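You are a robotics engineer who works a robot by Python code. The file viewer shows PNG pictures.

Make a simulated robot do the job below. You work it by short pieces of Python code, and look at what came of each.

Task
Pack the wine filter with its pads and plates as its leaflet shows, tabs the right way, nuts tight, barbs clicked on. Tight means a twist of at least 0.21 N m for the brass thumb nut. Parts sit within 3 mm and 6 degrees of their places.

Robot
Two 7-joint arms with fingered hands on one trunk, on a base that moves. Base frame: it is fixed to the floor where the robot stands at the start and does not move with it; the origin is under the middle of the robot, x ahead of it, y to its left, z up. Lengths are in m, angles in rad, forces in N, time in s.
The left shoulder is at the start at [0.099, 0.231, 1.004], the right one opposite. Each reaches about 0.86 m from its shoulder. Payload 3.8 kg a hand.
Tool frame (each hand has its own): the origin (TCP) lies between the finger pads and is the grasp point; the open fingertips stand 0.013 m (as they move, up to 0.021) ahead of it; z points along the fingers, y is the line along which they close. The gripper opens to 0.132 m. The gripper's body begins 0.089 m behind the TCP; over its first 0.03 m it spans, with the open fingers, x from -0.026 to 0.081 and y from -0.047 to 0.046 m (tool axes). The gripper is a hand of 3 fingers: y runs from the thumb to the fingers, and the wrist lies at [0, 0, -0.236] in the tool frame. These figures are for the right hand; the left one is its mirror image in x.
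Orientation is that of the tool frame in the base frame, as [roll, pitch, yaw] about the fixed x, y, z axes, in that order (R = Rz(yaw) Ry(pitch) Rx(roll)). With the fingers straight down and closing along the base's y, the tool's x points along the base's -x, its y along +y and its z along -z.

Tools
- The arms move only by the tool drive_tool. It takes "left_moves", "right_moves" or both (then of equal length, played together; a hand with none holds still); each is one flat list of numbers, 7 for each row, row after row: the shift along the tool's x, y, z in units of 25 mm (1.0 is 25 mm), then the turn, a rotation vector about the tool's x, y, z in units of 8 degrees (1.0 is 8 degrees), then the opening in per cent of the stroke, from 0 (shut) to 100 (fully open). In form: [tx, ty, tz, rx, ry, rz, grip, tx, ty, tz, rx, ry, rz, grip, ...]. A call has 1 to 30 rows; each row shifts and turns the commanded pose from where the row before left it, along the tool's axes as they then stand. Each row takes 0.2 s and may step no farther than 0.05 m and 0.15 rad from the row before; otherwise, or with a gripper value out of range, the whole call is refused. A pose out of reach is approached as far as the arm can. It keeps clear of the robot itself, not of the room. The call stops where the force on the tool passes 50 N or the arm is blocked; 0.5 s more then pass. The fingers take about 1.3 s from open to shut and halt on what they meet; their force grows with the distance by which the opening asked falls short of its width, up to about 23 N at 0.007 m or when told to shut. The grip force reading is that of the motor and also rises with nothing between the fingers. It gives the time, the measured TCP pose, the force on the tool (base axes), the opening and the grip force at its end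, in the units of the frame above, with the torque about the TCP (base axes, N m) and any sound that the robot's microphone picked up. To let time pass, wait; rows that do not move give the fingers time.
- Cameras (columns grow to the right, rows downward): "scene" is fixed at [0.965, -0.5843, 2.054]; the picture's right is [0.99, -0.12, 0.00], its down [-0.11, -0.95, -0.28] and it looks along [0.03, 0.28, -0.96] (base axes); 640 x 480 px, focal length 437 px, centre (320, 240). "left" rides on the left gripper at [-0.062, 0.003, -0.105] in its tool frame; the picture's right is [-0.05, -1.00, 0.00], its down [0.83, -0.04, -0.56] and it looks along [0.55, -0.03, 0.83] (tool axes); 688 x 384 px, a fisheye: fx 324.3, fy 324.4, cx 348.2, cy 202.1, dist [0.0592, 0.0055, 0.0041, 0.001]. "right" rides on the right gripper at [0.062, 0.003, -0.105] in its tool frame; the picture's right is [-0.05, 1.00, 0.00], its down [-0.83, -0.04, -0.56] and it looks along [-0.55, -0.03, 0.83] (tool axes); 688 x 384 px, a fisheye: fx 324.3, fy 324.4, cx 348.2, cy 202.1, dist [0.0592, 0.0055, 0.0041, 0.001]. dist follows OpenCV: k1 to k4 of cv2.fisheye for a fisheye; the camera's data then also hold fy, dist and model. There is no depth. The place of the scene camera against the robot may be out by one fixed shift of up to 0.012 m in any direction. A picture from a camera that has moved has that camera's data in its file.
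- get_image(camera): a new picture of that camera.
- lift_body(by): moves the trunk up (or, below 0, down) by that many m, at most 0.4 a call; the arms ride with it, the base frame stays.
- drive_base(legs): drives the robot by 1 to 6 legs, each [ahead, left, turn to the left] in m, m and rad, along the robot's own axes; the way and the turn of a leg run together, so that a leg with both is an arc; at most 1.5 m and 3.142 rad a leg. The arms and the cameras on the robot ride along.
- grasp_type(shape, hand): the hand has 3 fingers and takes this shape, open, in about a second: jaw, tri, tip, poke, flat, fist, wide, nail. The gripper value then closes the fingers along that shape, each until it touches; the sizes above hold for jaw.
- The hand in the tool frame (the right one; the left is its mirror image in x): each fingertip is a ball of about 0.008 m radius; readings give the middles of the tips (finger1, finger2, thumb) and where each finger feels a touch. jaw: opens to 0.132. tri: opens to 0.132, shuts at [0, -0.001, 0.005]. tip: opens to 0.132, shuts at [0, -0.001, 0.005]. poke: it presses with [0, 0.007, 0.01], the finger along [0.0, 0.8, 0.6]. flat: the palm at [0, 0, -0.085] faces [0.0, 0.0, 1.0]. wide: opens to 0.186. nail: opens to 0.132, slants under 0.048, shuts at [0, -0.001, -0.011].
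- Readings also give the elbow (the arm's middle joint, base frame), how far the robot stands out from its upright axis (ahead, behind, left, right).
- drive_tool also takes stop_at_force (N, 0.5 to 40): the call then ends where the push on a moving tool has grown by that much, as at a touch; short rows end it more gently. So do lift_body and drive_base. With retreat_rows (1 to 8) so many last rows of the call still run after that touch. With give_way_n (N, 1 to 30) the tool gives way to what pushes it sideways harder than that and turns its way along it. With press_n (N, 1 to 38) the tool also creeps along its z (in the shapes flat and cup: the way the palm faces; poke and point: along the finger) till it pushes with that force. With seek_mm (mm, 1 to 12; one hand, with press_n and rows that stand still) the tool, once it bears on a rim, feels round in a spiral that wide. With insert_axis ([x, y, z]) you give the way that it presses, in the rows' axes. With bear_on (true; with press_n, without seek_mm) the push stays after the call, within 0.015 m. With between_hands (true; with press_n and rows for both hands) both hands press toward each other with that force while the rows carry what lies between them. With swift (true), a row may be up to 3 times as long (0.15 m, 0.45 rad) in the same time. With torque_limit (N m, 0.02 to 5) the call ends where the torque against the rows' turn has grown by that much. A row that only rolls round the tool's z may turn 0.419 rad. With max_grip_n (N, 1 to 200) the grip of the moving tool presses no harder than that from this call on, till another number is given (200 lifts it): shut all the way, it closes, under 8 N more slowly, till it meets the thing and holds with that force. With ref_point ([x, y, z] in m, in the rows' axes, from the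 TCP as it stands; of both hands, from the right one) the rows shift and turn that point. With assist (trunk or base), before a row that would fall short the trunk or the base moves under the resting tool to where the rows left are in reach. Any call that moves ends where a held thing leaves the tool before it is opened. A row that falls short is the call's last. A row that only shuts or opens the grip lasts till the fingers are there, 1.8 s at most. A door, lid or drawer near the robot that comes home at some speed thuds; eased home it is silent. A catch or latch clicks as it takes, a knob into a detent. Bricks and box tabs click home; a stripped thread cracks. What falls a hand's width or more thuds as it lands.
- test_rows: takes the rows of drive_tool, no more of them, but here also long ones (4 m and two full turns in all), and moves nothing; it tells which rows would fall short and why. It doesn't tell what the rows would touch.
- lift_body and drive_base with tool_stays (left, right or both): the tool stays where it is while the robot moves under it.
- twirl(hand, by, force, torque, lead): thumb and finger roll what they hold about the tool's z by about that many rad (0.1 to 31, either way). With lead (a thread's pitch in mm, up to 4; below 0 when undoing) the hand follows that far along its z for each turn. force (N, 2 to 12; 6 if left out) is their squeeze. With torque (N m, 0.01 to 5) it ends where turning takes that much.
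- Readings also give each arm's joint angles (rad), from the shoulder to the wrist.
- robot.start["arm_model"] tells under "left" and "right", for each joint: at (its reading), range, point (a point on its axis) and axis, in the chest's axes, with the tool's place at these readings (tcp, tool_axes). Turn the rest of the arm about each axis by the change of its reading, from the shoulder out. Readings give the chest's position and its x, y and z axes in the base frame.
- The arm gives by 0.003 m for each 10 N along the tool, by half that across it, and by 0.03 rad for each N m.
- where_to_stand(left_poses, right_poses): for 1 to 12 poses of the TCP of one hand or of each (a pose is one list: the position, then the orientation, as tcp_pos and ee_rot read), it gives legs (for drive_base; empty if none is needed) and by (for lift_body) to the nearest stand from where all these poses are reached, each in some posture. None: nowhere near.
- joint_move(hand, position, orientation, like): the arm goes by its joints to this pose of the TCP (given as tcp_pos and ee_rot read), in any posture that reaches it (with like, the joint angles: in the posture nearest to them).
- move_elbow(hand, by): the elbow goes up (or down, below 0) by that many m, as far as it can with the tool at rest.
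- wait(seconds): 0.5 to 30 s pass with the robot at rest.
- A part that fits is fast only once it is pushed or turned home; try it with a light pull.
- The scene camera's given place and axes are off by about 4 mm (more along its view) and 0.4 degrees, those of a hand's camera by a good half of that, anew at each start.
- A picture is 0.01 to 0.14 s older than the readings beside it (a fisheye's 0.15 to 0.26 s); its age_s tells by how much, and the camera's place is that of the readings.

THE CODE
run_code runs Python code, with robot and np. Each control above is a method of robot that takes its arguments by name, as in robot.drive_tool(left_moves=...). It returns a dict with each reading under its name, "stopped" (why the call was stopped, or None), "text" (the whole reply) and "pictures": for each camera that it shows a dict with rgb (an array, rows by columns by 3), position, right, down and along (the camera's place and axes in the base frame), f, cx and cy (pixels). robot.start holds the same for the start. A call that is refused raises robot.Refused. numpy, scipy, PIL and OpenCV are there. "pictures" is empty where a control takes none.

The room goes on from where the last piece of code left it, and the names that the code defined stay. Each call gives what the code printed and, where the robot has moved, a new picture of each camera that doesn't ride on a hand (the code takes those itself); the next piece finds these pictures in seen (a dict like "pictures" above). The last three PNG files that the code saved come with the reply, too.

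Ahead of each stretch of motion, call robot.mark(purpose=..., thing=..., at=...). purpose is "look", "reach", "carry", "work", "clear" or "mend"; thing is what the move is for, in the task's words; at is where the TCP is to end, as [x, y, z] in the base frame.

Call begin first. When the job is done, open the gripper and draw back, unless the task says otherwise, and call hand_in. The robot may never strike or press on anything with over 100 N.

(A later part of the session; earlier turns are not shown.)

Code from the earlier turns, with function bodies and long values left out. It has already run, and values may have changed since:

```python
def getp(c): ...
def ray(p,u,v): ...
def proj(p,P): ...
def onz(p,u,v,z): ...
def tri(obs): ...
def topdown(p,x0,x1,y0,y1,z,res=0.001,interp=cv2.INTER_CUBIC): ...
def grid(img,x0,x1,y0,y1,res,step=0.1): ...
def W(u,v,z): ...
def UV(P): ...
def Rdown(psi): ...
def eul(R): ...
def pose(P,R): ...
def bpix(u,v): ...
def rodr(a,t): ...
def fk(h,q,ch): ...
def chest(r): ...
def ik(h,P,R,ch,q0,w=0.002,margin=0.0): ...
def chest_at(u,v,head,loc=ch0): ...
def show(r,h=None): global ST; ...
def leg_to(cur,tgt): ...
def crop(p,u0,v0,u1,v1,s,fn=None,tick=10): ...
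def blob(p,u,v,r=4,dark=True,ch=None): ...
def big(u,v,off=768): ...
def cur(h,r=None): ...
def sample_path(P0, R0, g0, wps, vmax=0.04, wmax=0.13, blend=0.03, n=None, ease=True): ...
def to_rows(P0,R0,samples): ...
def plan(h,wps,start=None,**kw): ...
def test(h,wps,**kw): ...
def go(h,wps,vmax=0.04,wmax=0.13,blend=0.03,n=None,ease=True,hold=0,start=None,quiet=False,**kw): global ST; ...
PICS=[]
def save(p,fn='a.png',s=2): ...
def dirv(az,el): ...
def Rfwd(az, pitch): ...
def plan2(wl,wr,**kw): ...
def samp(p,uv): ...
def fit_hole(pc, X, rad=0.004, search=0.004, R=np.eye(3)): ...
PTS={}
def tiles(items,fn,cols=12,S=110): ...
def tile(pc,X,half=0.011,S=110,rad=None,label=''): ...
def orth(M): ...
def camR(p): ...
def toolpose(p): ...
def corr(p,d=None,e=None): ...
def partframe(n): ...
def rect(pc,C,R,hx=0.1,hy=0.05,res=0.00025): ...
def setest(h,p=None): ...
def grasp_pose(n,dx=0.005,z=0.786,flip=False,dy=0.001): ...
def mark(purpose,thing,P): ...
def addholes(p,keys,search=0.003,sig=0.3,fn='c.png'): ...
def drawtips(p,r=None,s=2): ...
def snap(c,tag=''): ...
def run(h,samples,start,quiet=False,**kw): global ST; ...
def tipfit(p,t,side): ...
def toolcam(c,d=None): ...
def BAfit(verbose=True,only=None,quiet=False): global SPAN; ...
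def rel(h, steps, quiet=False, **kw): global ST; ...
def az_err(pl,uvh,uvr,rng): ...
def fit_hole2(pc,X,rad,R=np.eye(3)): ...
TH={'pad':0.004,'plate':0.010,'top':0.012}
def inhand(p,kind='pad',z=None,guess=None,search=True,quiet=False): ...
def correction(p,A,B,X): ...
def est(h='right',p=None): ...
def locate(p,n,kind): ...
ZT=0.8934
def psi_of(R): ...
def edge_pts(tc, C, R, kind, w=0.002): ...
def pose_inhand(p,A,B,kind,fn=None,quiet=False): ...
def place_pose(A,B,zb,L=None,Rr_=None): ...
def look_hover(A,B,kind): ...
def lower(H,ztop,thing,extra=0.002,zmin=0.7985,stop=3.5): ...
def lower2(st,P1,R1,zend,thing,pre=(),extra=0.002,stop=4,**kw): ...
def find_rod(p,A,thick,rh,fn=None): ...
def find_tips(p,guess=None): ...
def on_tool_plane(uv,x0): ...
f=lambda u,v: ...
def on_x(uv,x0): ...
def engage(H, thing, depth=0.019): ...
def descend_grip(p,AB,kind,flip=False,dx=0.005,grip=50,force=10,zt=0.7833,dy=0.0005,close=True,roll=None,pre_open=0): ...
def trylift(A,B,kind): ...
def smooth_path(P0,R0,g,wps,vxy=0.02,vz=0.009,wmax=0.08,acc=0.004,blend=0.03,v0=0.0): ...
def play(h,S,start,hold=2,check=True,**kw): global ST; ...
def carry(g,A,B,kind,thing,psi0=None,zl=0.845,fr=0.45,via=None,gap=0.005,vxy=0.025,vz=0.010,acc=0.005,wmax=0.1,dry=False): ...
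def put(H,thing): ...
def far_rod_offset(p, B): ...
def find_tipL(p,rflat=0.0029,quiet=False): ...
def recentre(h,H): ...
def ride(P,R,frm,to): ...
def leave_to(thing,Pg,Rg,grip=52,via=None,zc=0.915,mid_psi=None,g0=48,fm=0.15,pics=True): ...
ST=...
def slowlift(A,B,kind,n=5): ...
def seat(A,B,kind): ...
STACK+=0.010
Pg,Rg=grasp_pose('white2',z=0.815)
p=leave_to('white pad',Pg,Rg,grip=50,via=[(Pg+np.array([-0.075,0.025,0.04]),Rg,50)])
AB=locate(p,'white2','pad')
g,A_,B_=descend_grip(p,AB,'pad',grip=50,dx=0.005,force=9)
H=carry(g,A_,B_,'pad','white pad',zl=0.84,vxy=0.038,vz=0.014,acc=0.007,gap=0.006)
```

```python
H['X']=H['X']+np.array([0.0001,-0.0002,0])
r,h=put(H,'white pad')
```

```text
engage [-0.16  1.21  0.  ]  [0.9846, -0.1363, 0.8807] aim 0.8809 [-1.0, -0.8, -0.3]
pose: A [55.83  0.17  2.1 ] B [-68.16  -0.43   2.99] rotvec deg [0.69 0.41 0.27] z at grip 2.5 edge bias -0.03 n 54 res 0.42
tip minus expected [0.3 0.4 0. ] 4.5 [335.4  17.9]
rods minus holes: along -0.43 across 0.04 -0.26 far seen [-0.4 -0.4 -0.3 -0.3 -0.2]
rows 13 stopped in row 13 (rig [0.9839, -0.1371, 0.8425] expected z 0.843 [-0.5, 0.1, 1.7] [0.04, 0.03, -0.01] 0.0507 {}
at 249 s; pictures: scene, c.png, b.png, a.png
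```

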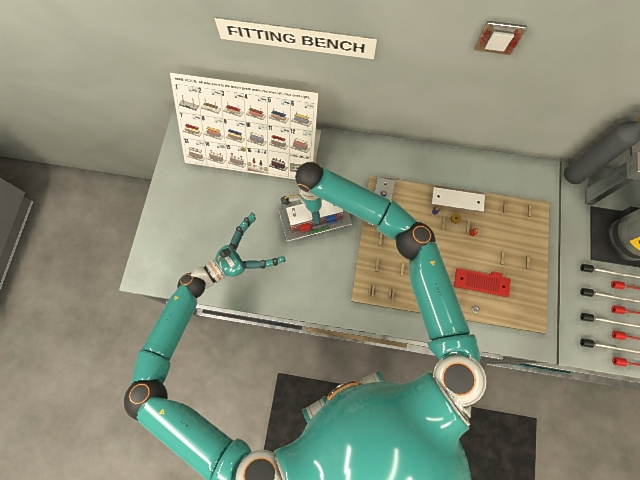

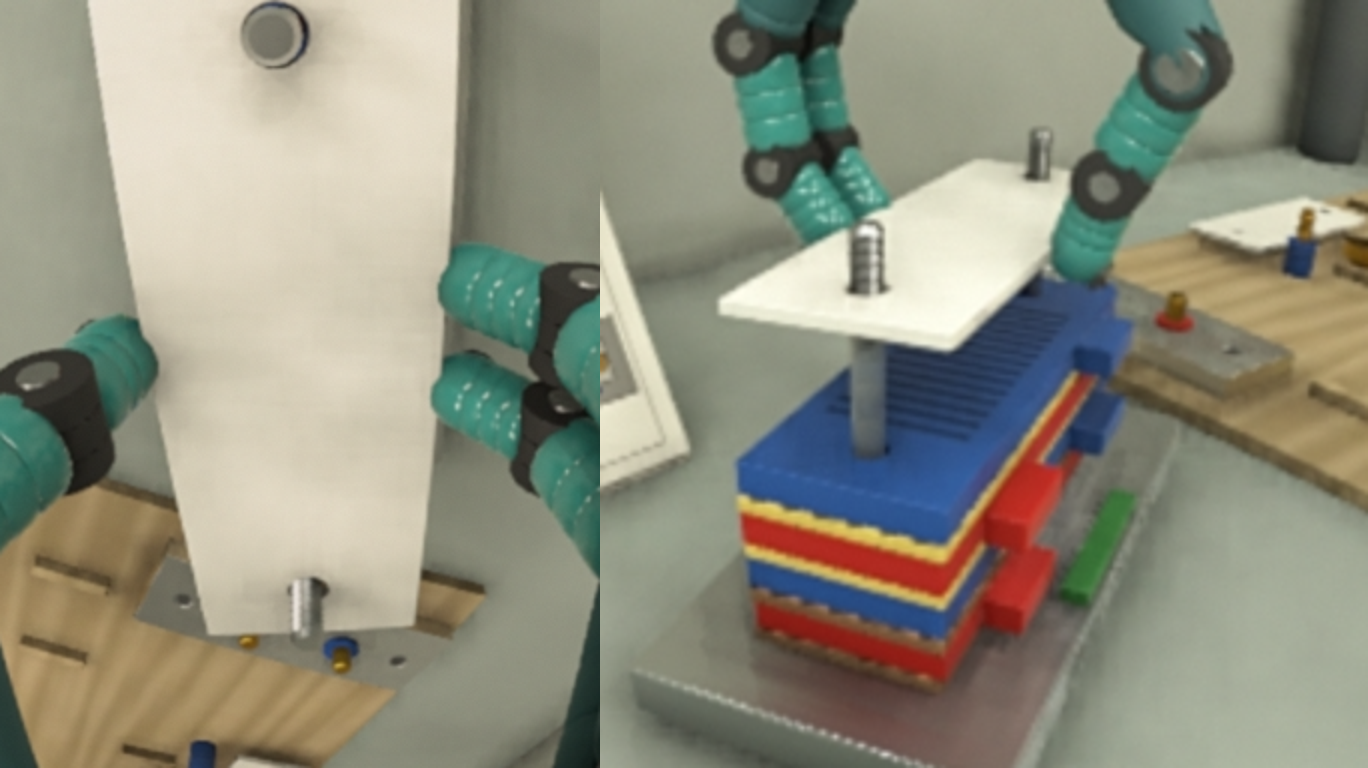

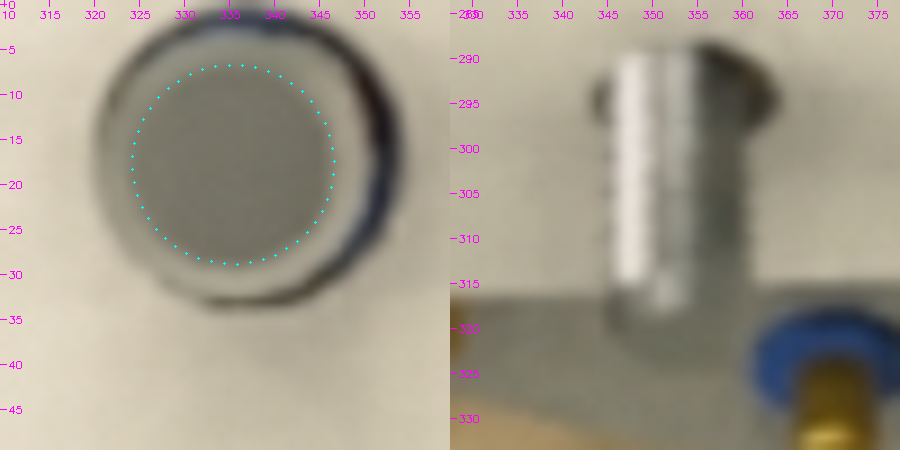

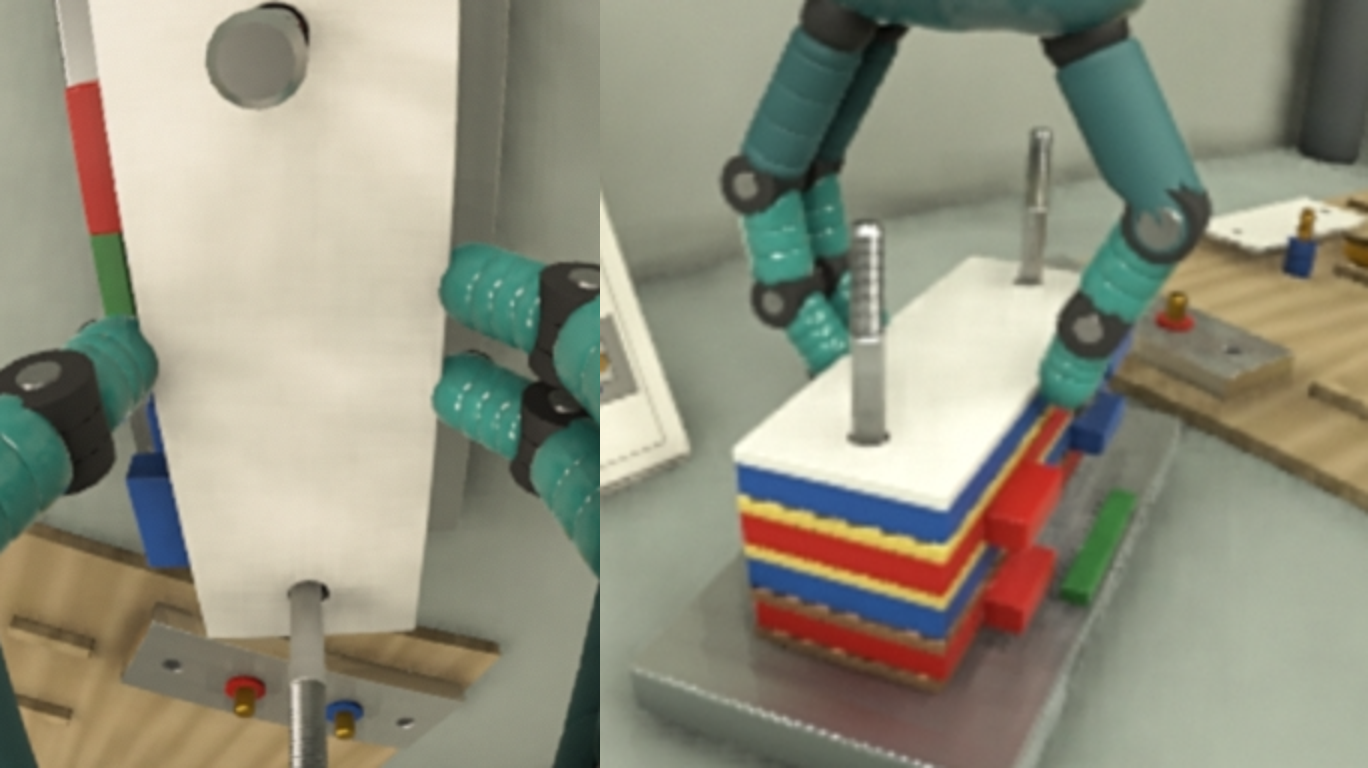

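```python
STACK+=0.004
Pg,Rg=grasp_pose('red3',z=0.815,flip=True)
print(np.degrees(psi_of(Rg)))
p=leave_to('red plate',Pg,Rg,grip=48)
if p is not None: AB=locate(p,'red3','plate')
```

```text
161.40976467332752
27 rows None [1.4629, -0.4095, 0.8153] 0.0644 0.1 [-0.14, -0.08, -0.22] [1.267, 2.461, -1.454, 2.269, 1.892, -0.85, -2.431]
red3 0 (array([ 3.4, -1.5,  0. ]), np.float64(4.68), np.float64(0.08), 48)
red3 1 (array([ 2.4, -0.9,  0. ]), np.float64(4.73), np.float64(0.08), 36)
span 0.12276442243366688
at 256 s; pictures: scene, a.png, b.png
```

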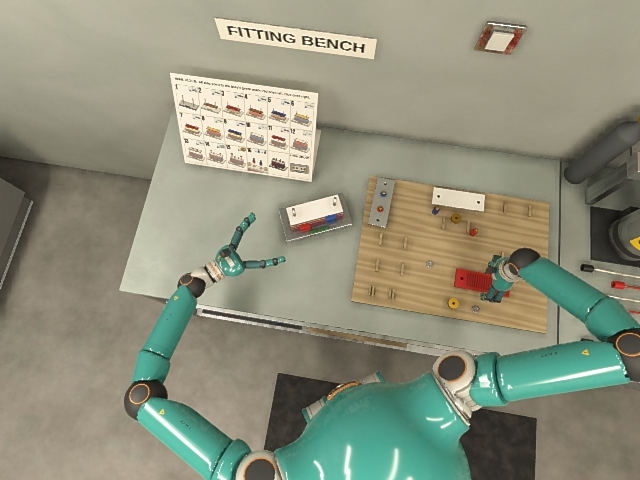

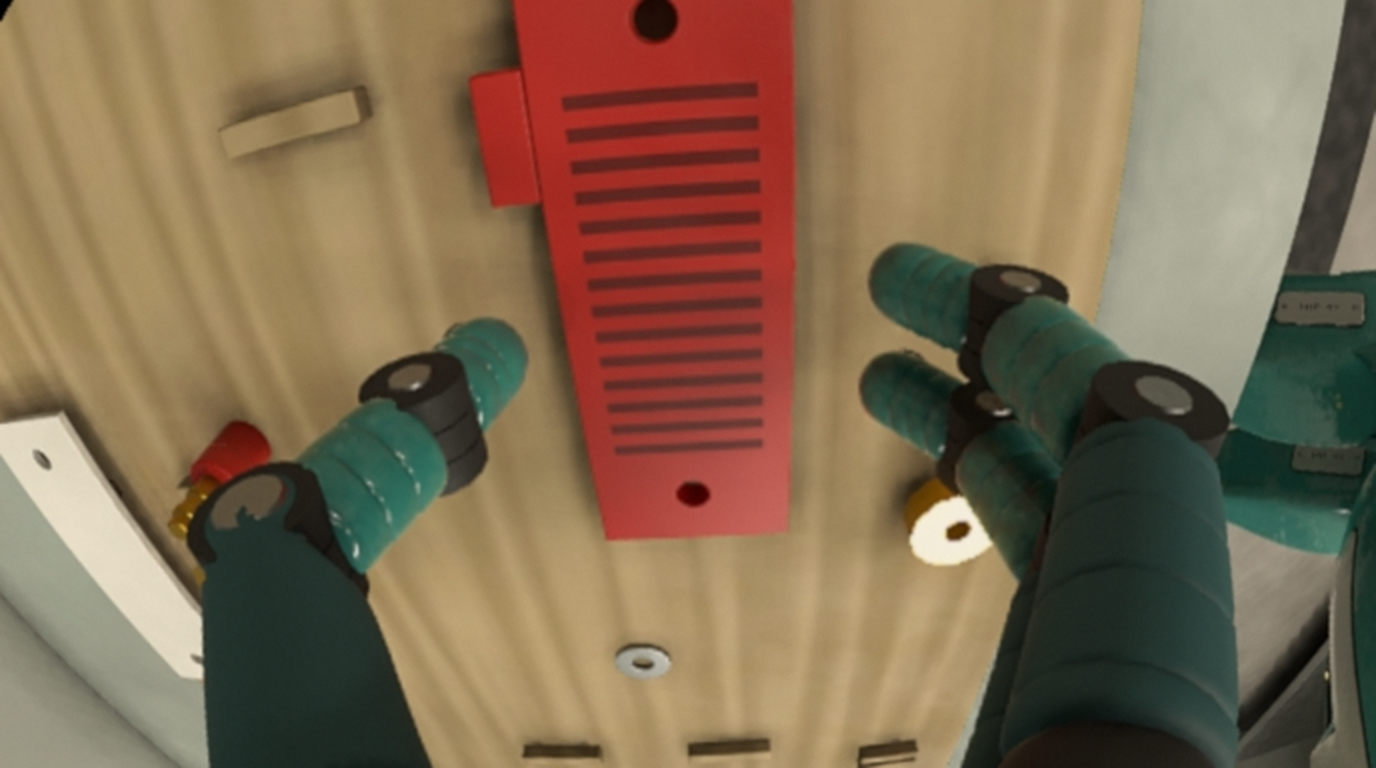

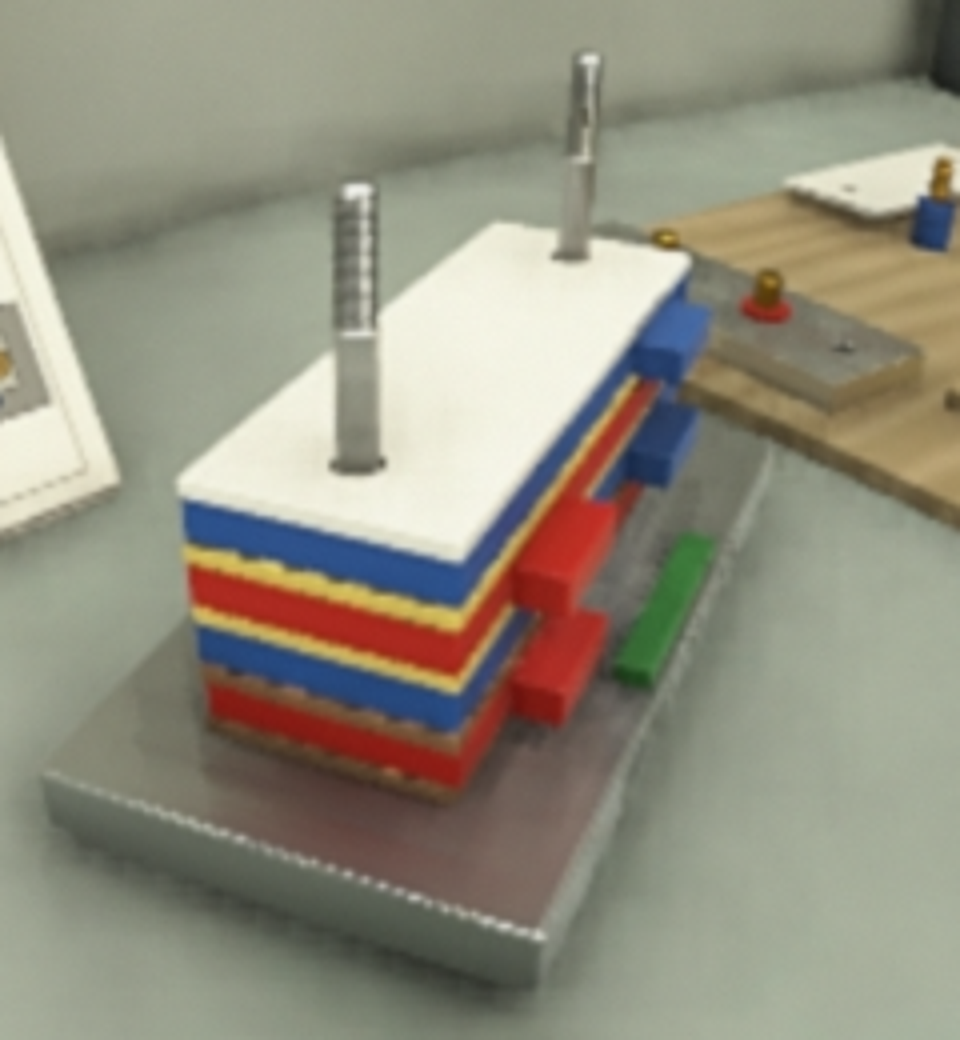

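```python
PRE_RED3=p
mark('reach','red plate',np.r_[((AB[0]+AB[1])/2)[:2],0.783])
g,A_,B_=descend_grip(p,AB,'plate',grip=48,dx=0.005,force=5,flip=True)
```

```text
shift [  2.9   3.2 -27.4]
touch: [1.4632, -0.4056, 0.7846] [3.136, -0.001, -0.321] [None, [-0.0106, 0.0409, 0.015], None] [0.7, 0.6, -0.3] 0.0641 stopped in row 12 (r
grip: [1.4639, -0.4042, 0.7832] 0.0519 4.5 [[0.0123, 0.0282, 0.0062], [-0.0107, 0.0282, 0.0047], [0.0003, -0.0283, 0.0037]] [-0.6, 0.2, -0.2] [[0.0126, 0.0336, 0.0046], [-0.012, 0.0338, 0.0044], [-0.0003, -0.0352, 0.0039]]
pose: A [57.34 -0.18  4.21] B [-66.66  -0.97   4.01] rotvec deg [ 0.6  -0.09  0.37] z at grip 4.12 edge bias -0.09 n 39 res 0.57
at 260 s; pictures: scene, a.png
```

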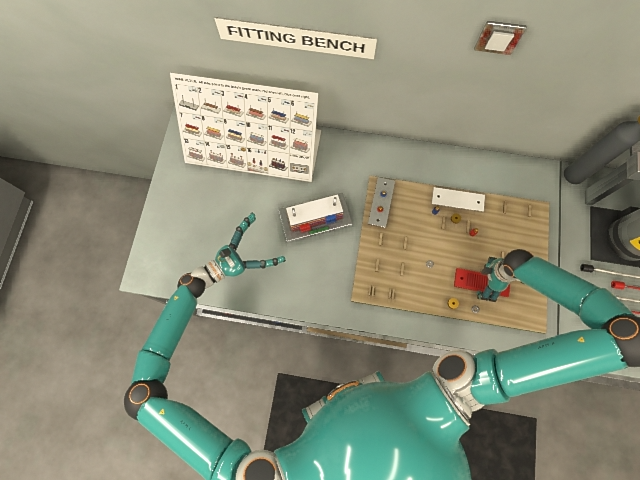

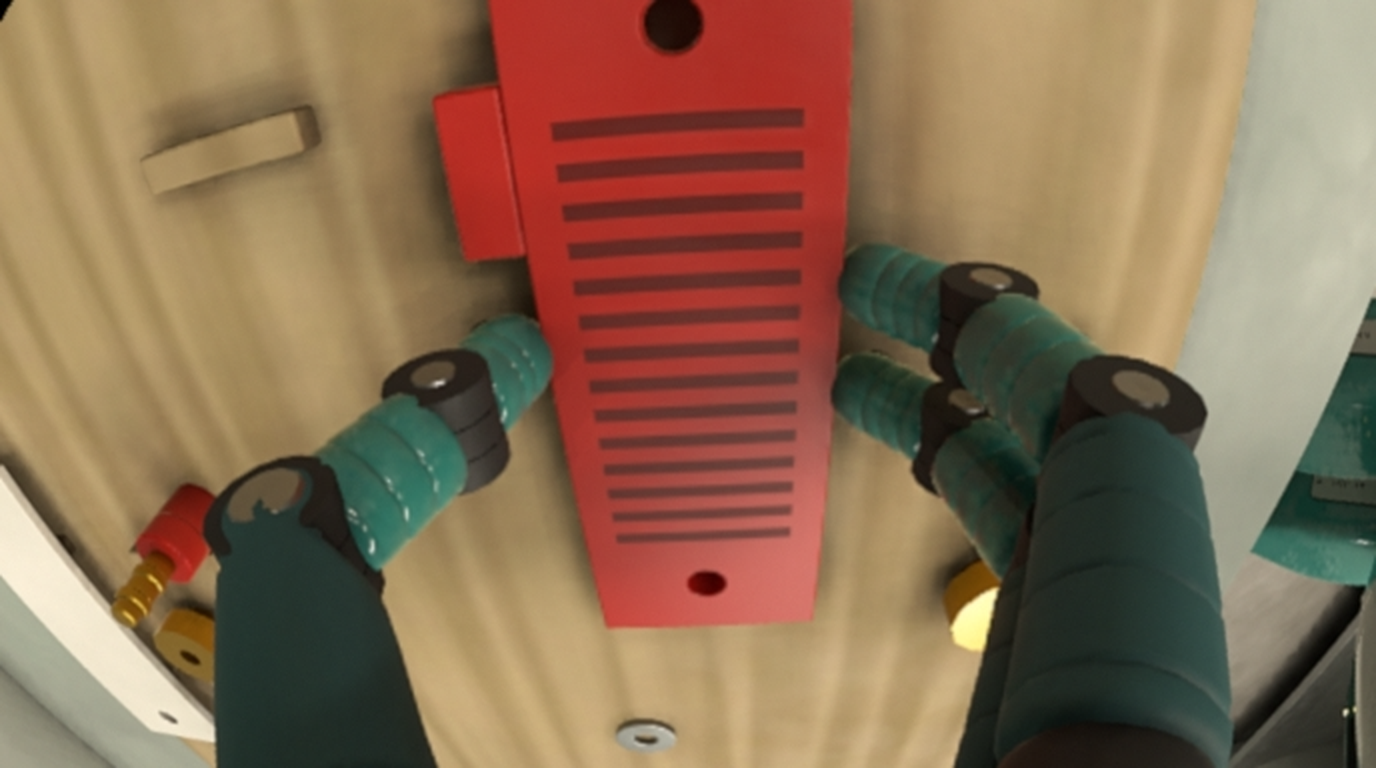

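```python
g,A_,B_=seat(A_,B_,'plate')
zg=(A_[2]*0.54+B_[2]*0.46)
if zg<0.0039:
    mark('carry','red plate',[0.984,-0.137,0.91])
    g,A_,B_=slowlift(A_,B_,'plate')
```

```text
seat: [1.4639, -0.4044, 0.7828] 0.0518 5.1 [[0.0124, 0.0307, 0.0085], [-0.011, 0.0312, 0.01], [0.0004, -0.0324, 0.0082]] [-0.52, -0.08, 7.78] [[0.0126, 0.0336, 0.0046], [-0.012, 0.0338, 0.0044], [-0.0003, -0.0352, 0.0039]]
pose: A [57.38  0.15  3.57] B [-66.62  -0.45   3.4 ] rotvec deg [ 0.21 -0.08  0.28] z at grip 3.49 edge bias -0.07 n 39 res 0.44
lift: [1.4633, -0.4043, 0.8308] 0.0518 5.1 [[0.0122, 0.0288, 0.0053], [-0.0113, 0.0285, 0.0053], [-0.0008, -0.0278, 0.0045]] None
pose: A [57.55  0.13  4.04] B [-66.45  -0.21   3.85] rotvec deg [ 0.17 -0.09  0.16] z at grip 3.95 edge bias -0.02 n 39 res 0.6
at 263 s; pictures: scene, a.png
```

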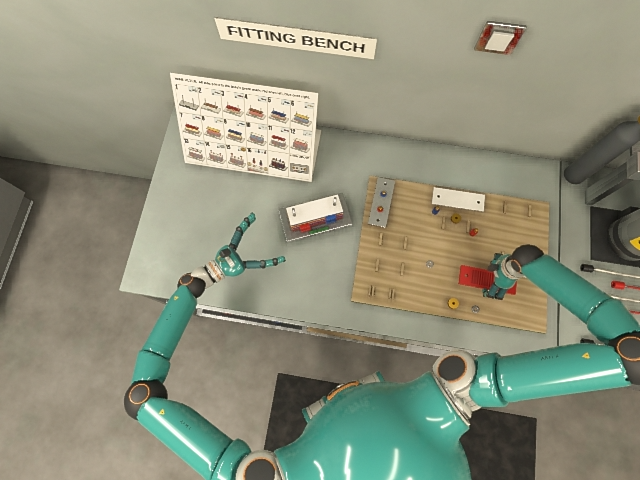

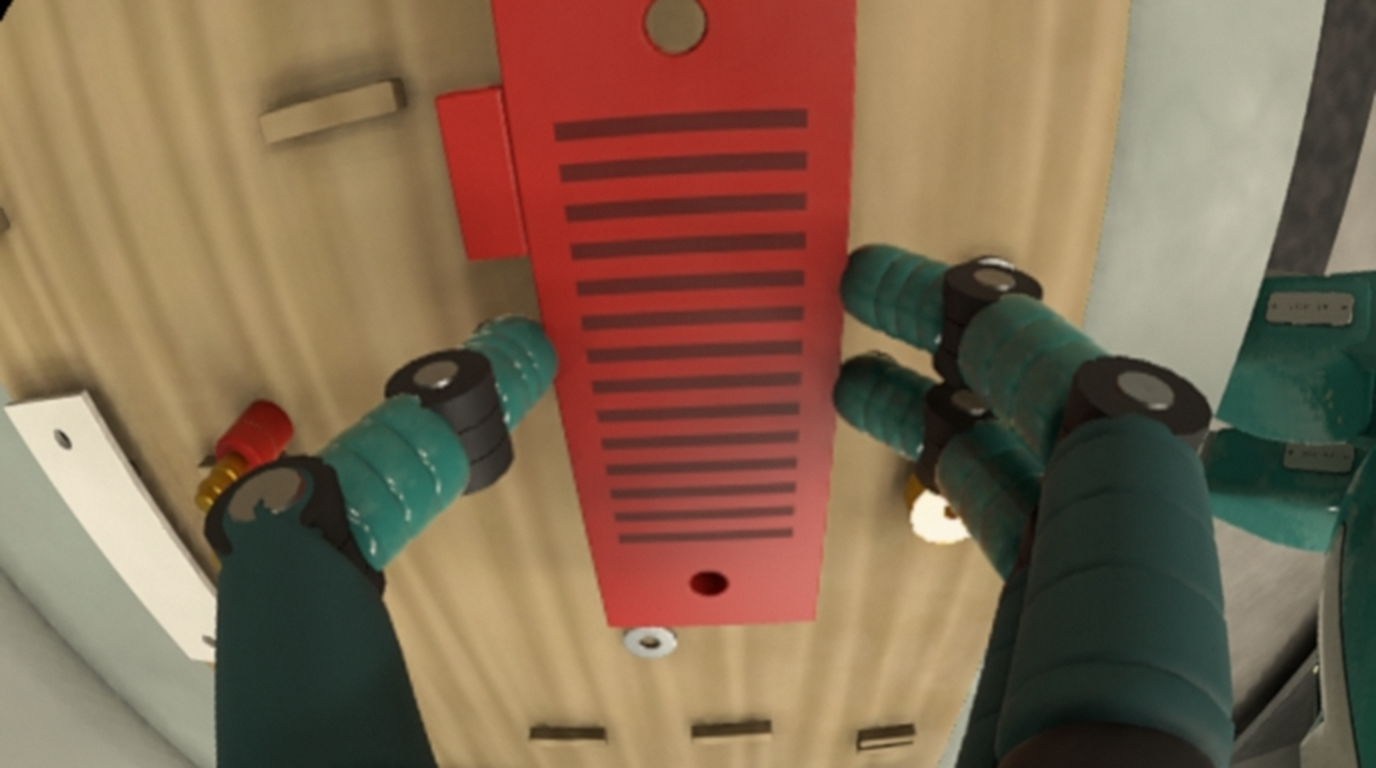

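```python
P0,R0=est(p=g); Pp,Rp=place_pose(A_,B_,ZT+0.006+TH['plate'])
f=0.66; M=P0+(Pp-P0)*f; M[2]=Pp[2]+0.011
ps0=psi_of(R0); ps1=psi_of(Rp); print(np.degrees([ps0,ps1]))
via=[(M,Rdown(ps0+(ps1-ps0)*0.70),0)]
S=carry(g,A_,B_,'plate','red plate',zl=0,via=via,vxy=0.031,acc=0.005,vz=0.009,gap=0.006,wmax=0.125,dry=True)
Pq=np.array([P0]+[s[0] for s in S]); print(np.round(np.linalg.norm(np.diff(Pq,axis=0),axis=1)*1000,1)); print(np.round(np.diff(np.unwrap([ps0]+[psi_of(s[1]) for s in S])),3)); print(np.round(Pq[:,2],3))
```

```text
[161.5483   8.5982]
28
[ 3.9  8.6 13.4 18.1 22.8 24.4 24.4 24.4 24.4 24.4 24.4 24.4 24.4 24.4
 24.4 24.4 24.4 24.8 28.  28.4 28.4 27.4 22.9 18.1 13.3  8.6  7.3  3.9]
[-0.019 -0.043 -0.067 -0.091 -0.114 -0.122 -0.122 -0.122 -0.122 -0.122
 -0.122 -0.122 -0.122 -0.122 -0.122 -0.122 -0.122 -0.117 -0.121 -0.122
 -0.122 -0.118 -0.098 -0.078 -0.074 -0.022  0.     0.   ]
[0.831 0.832 0.834 0.837 0.842 0.847 0.853 0.86  0.866 0.872 0.878 0.884
 0.89  0.896 0.902 0.909 0.915 0.921 0.924 0.925 0.926 0.927 0.928 0.928
 0.929 0.928 0.924 0.917 0.913]
at 263 s; pictures: none, as the robot has not moved
```

```python
H=carry(g,A_,B_,'plate','red plate',zl=0,via=via,vxy=0.031,acc=0.005,vz=0.009,gap=0.006,wmax=0.125)
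```

```text
30 rows None [0.9847, -0.136, 0.9126] 0.0518 5.6 [-0.08, -0.35, -0.52] [1.99, 0.721, -1.052, 0.935, 1.454, -1.789, 0.815]
pose: A [57.72  0.25  3.85] B [-66.28  -0.24   4.23] rotvec deg [0.08 0.18 0.23] z at grip 4.03 edge bias -0.14 n 39 res 0.61
rod seen minus expected [0.1 0.1 0. ] score 156.5 gap under part 5.3
correction mm [ 0.34 -0.81 -0.01] mrad [ 3.9 -2.1 -1.6]
at 269 s; pictures: scene, a.png
```

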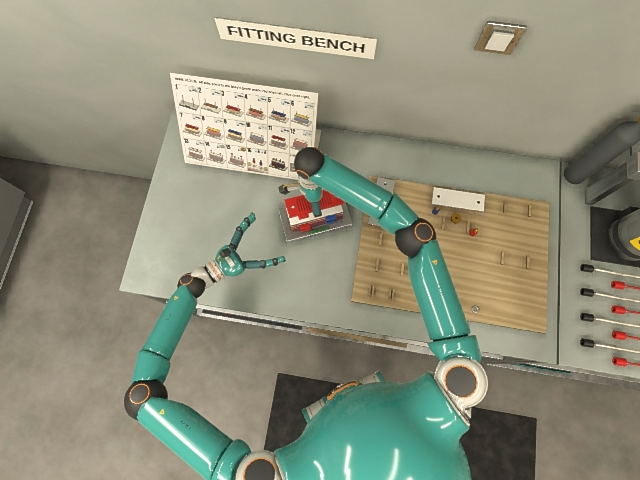

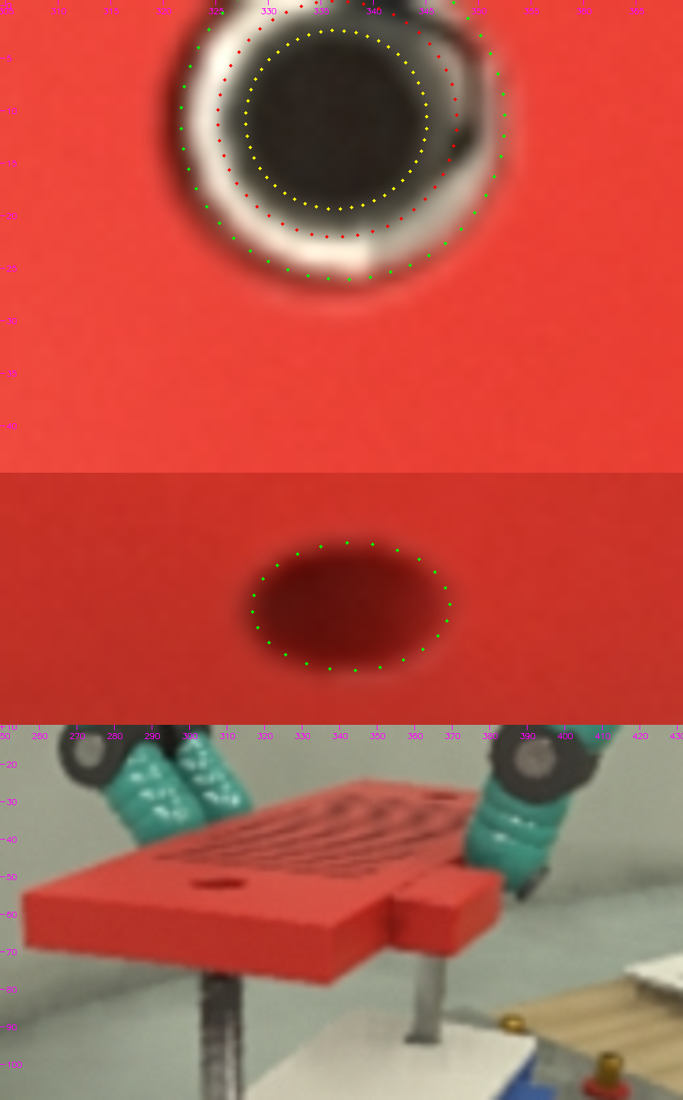

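```python
r,h=put(H,'red plate')
```

```text
engage [ 0.34 -0.76  0.  ]  [0.9864, -0.1367, 0.8894] aim 0.8884 [-0.3, -0.2, -1.2]
pose: A [57.52 -0.05  3.3 ] B [-66.47  -0.18   4.19] rotvec deg [-0.34  0.41  0.06] z at grip 3.72 edge bias -0.15 n 39 res 0.86
tip minus expected [0.4 0.9 0. ] 3.5 [337.3   9.8]
rods minus holes: along -0.66 across 0.68 1.13 far seen [1.3  1.15 1.1  1.1 ]
rows 12  [0.984, -0.136, 0.8546] expected z 0.8542 [-0.5, -0.7, 1.6] [0.07, 0.01, 0.01] 0.0518 {}
at 274 s; pictures: scene, c.png, b.png, a.png
```

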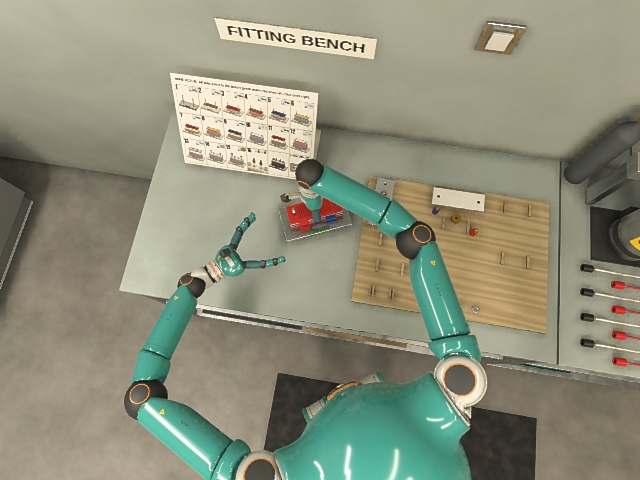

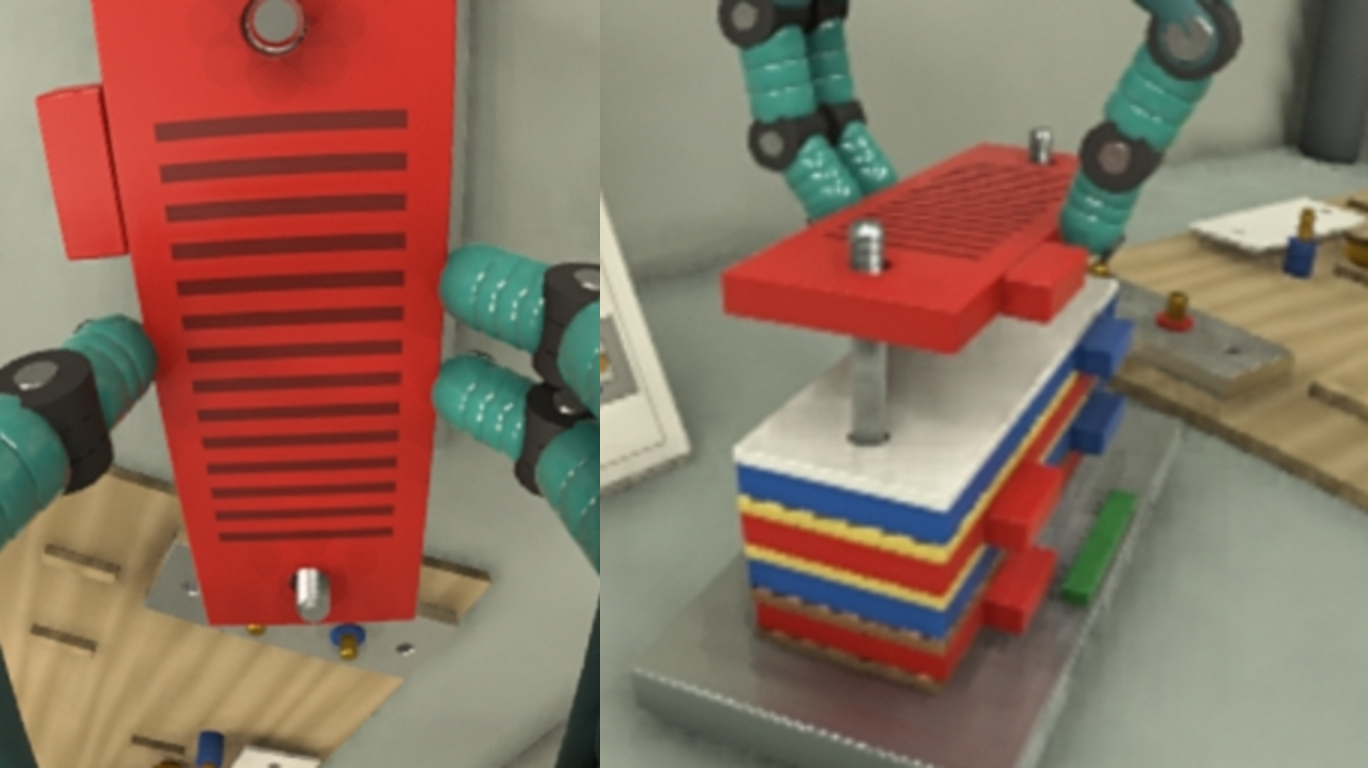

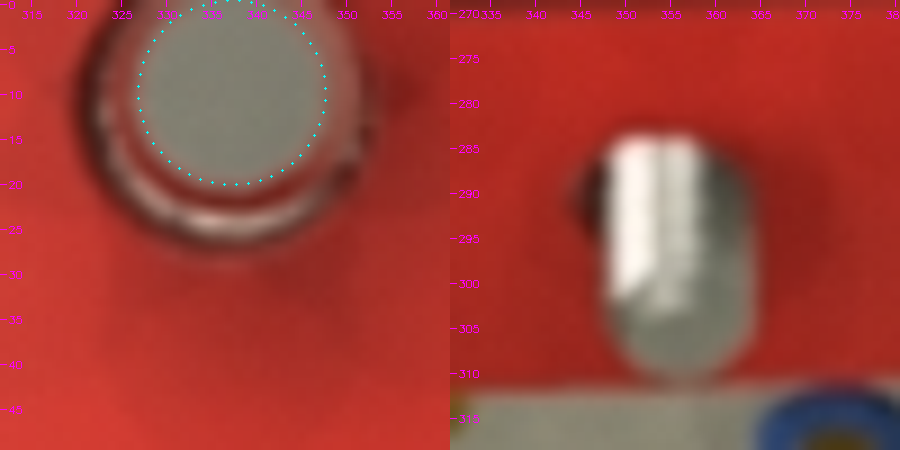

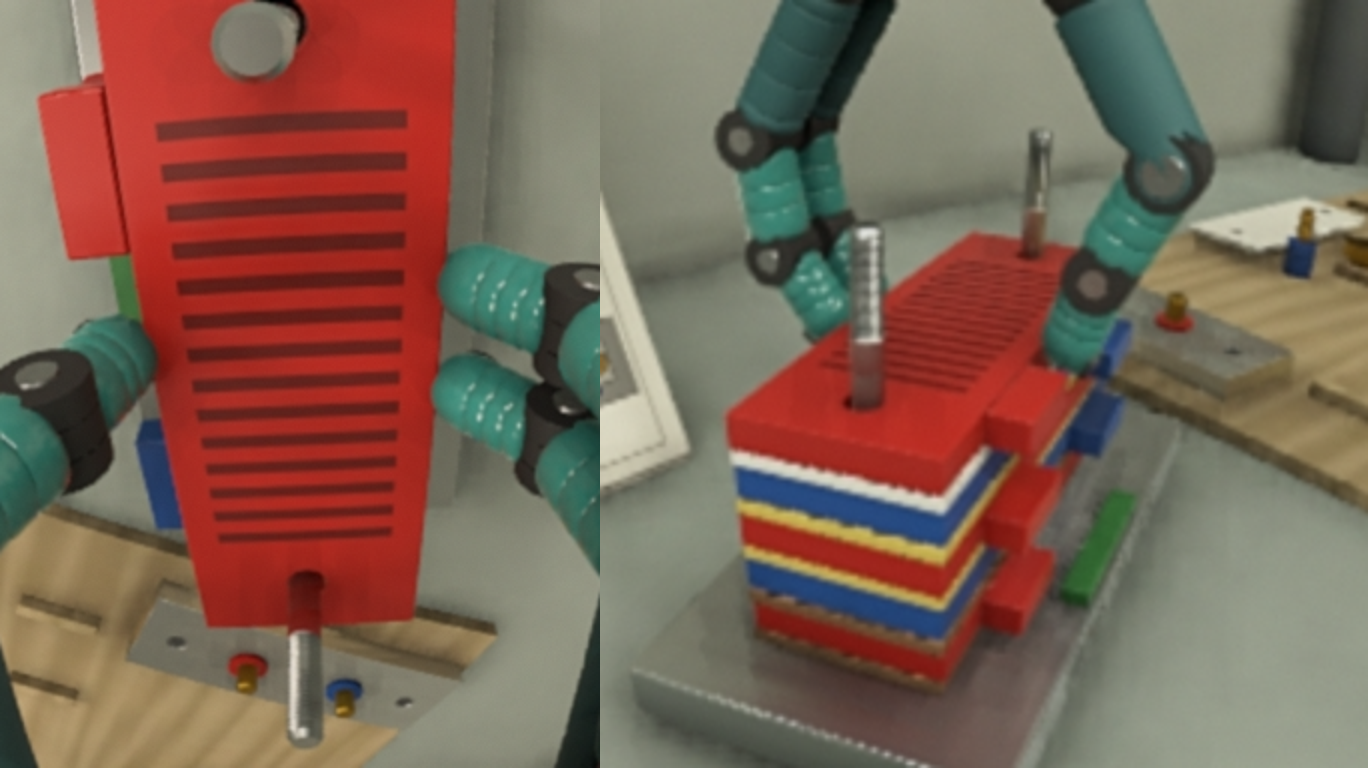

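```python
STACK+=0.010
Pg,Rg=grasp_pose('white1',z=0.818,dx=0.008,dy=0.002)
p=leave_to('white pad',Pg,Rg,grip=48,via=[(Pg+np.array([-0.045,0.0,0.04]),Rg,48)])
if p is not None: AB=locate(p,'white1','pad')
```

```text
19 rows None [1.4351, -0.1321, 0.8168] 0.0635 0.0 [0.21, 0.06, -0.25] [1.384, 1.609, -0.993, 1.196, 1.712, -1.466, 0.572]
white1 0 (array([ 1.5, -1. ,  0. ]), np.float64(4.86), np.float64(0.04), 48)
white1 1 (array([ 0.9, -0.8,  0. ]), np.float64(4.85), np.float64(0.1), 48)
span 0.12328581986439256
at 279 s; pictures: scene, a.png, b.png
```

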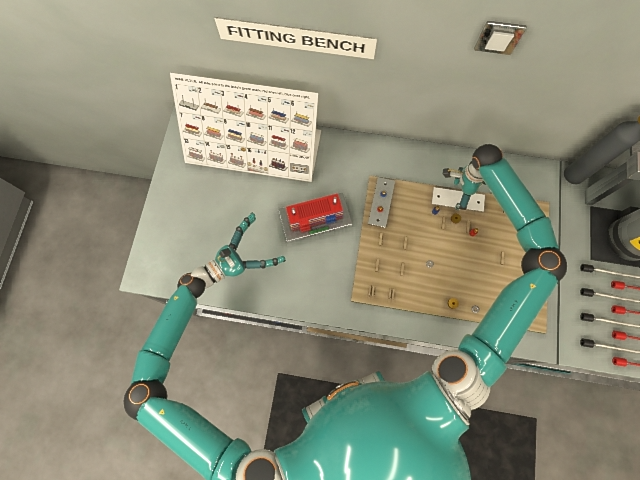

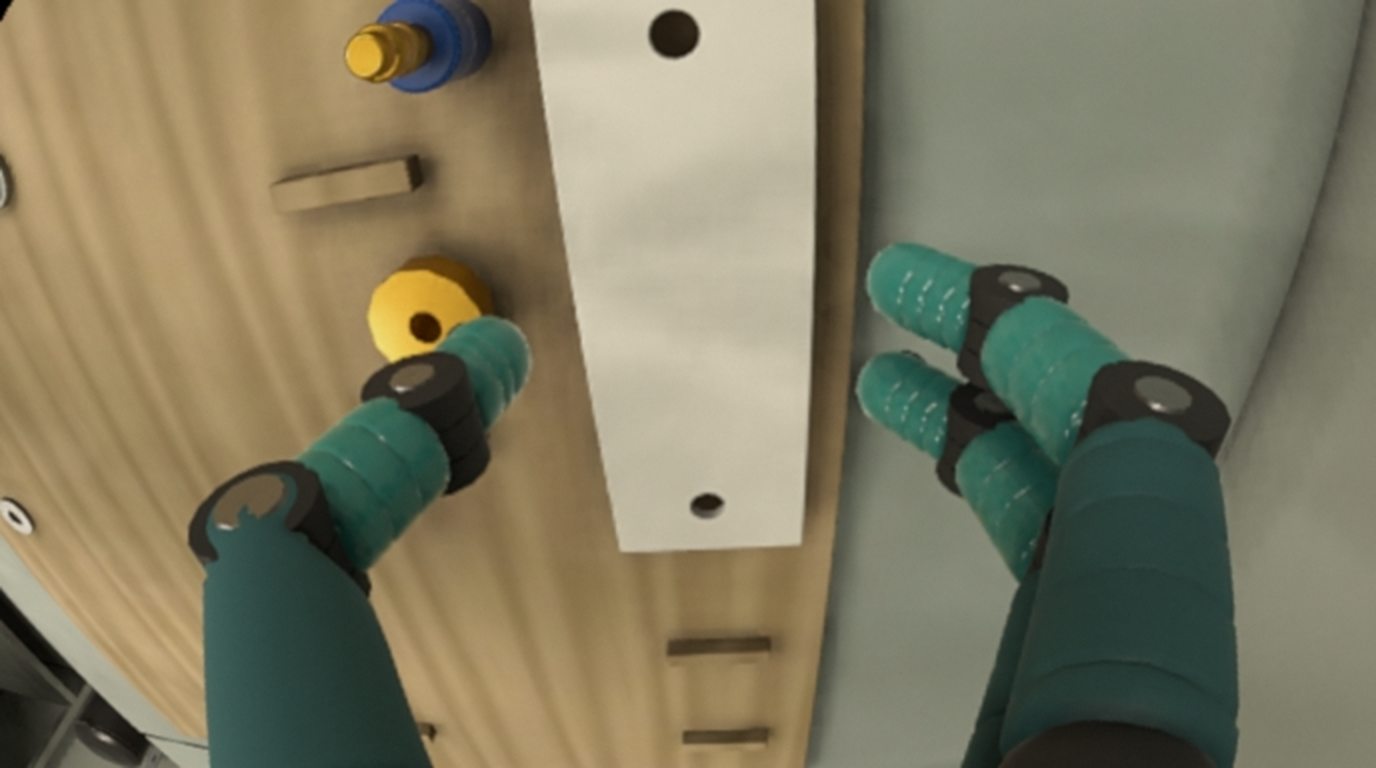

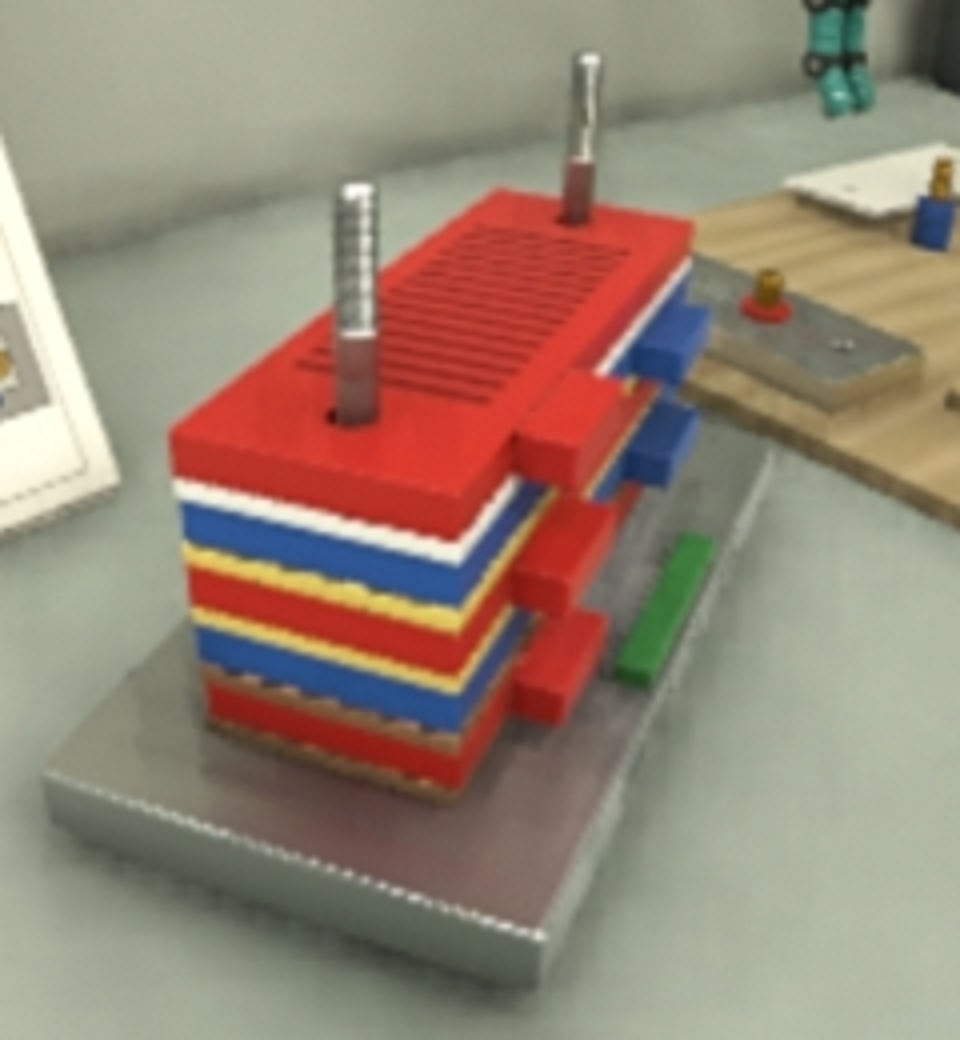

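```python
PW1=p
gr=[q for q in PICS if q['tag']=='grip'][-1]; lf=[q for q in PICS if q['tag']=='lift'][-1]
pc=corr(PW1); pg=corr(gr)
print(tri([(pc,*big(425,327,0)),(pg,*big(190,657,0))]))
for z in (0.784,0.786,0.788,0.790):
    f=fit_hole2(pc,onz(pc,*big(425,327,0),z),0.004); c=f[0]
    e=[np.linalg.norm(onz(pc,*big(u,v,0),z)-c) for u,v in ((369,317),(385,280),(418,268),(452,278),(388,360))]
    print(z,np.round(c,4),round(f[1]*1000,2),np.round(np.array(e)*1000,1))
crop(PW1,170,115,270,200,10,'a.png')
```

```text
(array([ 1.4219, -0.1977,  0.786 ]), array([0.0003, 0.0003]))
0.784 [ 1.4224 -0.1992  0.784 ] 4.21 [15.1 15.2 15.8 16.1 15.5]
0.786 [ 1.4217 -0.1979  0.786 ] 4.15 [14.8 15.  15.6 15.8 15.3]
0.788 [ 1.4211 -0.1966  0.788 ] 4.09 [14.6 14.7 15.3 15.6 15.1]
0.79 [ 1.4205 -0.1953  0.79  ] 4.03 [14.4 14.5 15.1 15.4 14.8]
at 279 s; pictures: a.png
```

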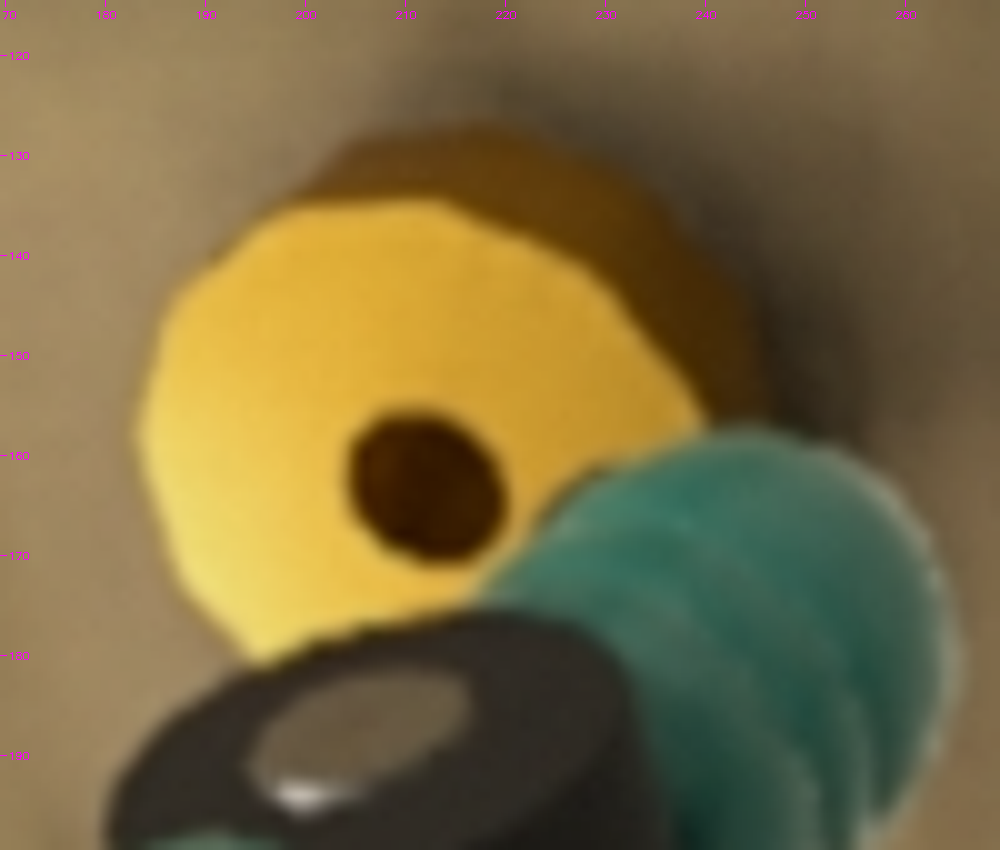

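```python
PTS['nut1']=np.array([1.4217,-0.1979,0.786])
tc=toolcam('right')
for u,v in ((525,257),(499,87),(468,259),(438,97)):
    d=ray(tc,*big(u,v,0)); X=tc['position']+d*(0.0039-tc['position'][2])/d[2]; print(np.round(X*1000+[4.5,0,0],1))
A,B=AB; ex=(A-B)/np.linalg.norm(A-B); ey=np.cross(ex,[0,0,1.]); C=(A+B)/2
print(ey,(PTS['nut1']-C)@ex,(PTS['nut1']-C)@ey)
print(ST['right_fingertips'])
```

```text
[ 25.1 -28.9   3.9]
[ 54.9 -28.5   3.9]
[ 25.7 -39.5   3.9]
[ 54.7 -39.1   3.9]
[ 0.2835  0.959  -0.    ] 0.002310239346791546 -0.06492593499943373
[[0.0113, 0.0402, 0.0049], [-0.0116, 0.0404, 0.005], [-0.0003, -0.0417, 0.004]]
at 279 s; pictures: none, as the robot has not moved
```

```python
mark('reach','white pad',np.r_[(C+ex*0.014)[:2],0.784])
res=descend_grip(p,AB,'pad',grip=45,dx=0.014,dy=0.0022,force=9.5,pre_open=1)
if res: g,A_,B_=res
else: save(snap('right','x'),'a.png')
```

```text
shift [ -6.5   3.3 -28.4]
touch: [1.4283, -0.1278, 0.7838] [3.138, -0.005, 2.859] [None, None, [-0.0046, -0.0436, 0.0139]] [0.6, -0.2, 0.8] 0.0594 stopped in row 14 (r
grip: [1.4281, -0.1282, 0.7831] 0.0532 8.8 [[0.0116, 0.0293, 0.0051], [-0.0111, 0.0271, 0.0044], [0.0006, -0.028, 0.004]] [0.1, 1.1, 0.5] [[0.0113, 0.0348, 0.0051], [-0.0122, 0.0344, 0.0061], [-0.0004, -0.0345, 0.0036]]
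pose: A [46.74  0.77  2.51] B [-77.24  -1.24   1.58] rotvec deg [-0.2  -0.43  0.93] z at grip 2.16 edge bias -0.02 n 60 res 0.38
at 283 s; pictures: scene, a.png
```

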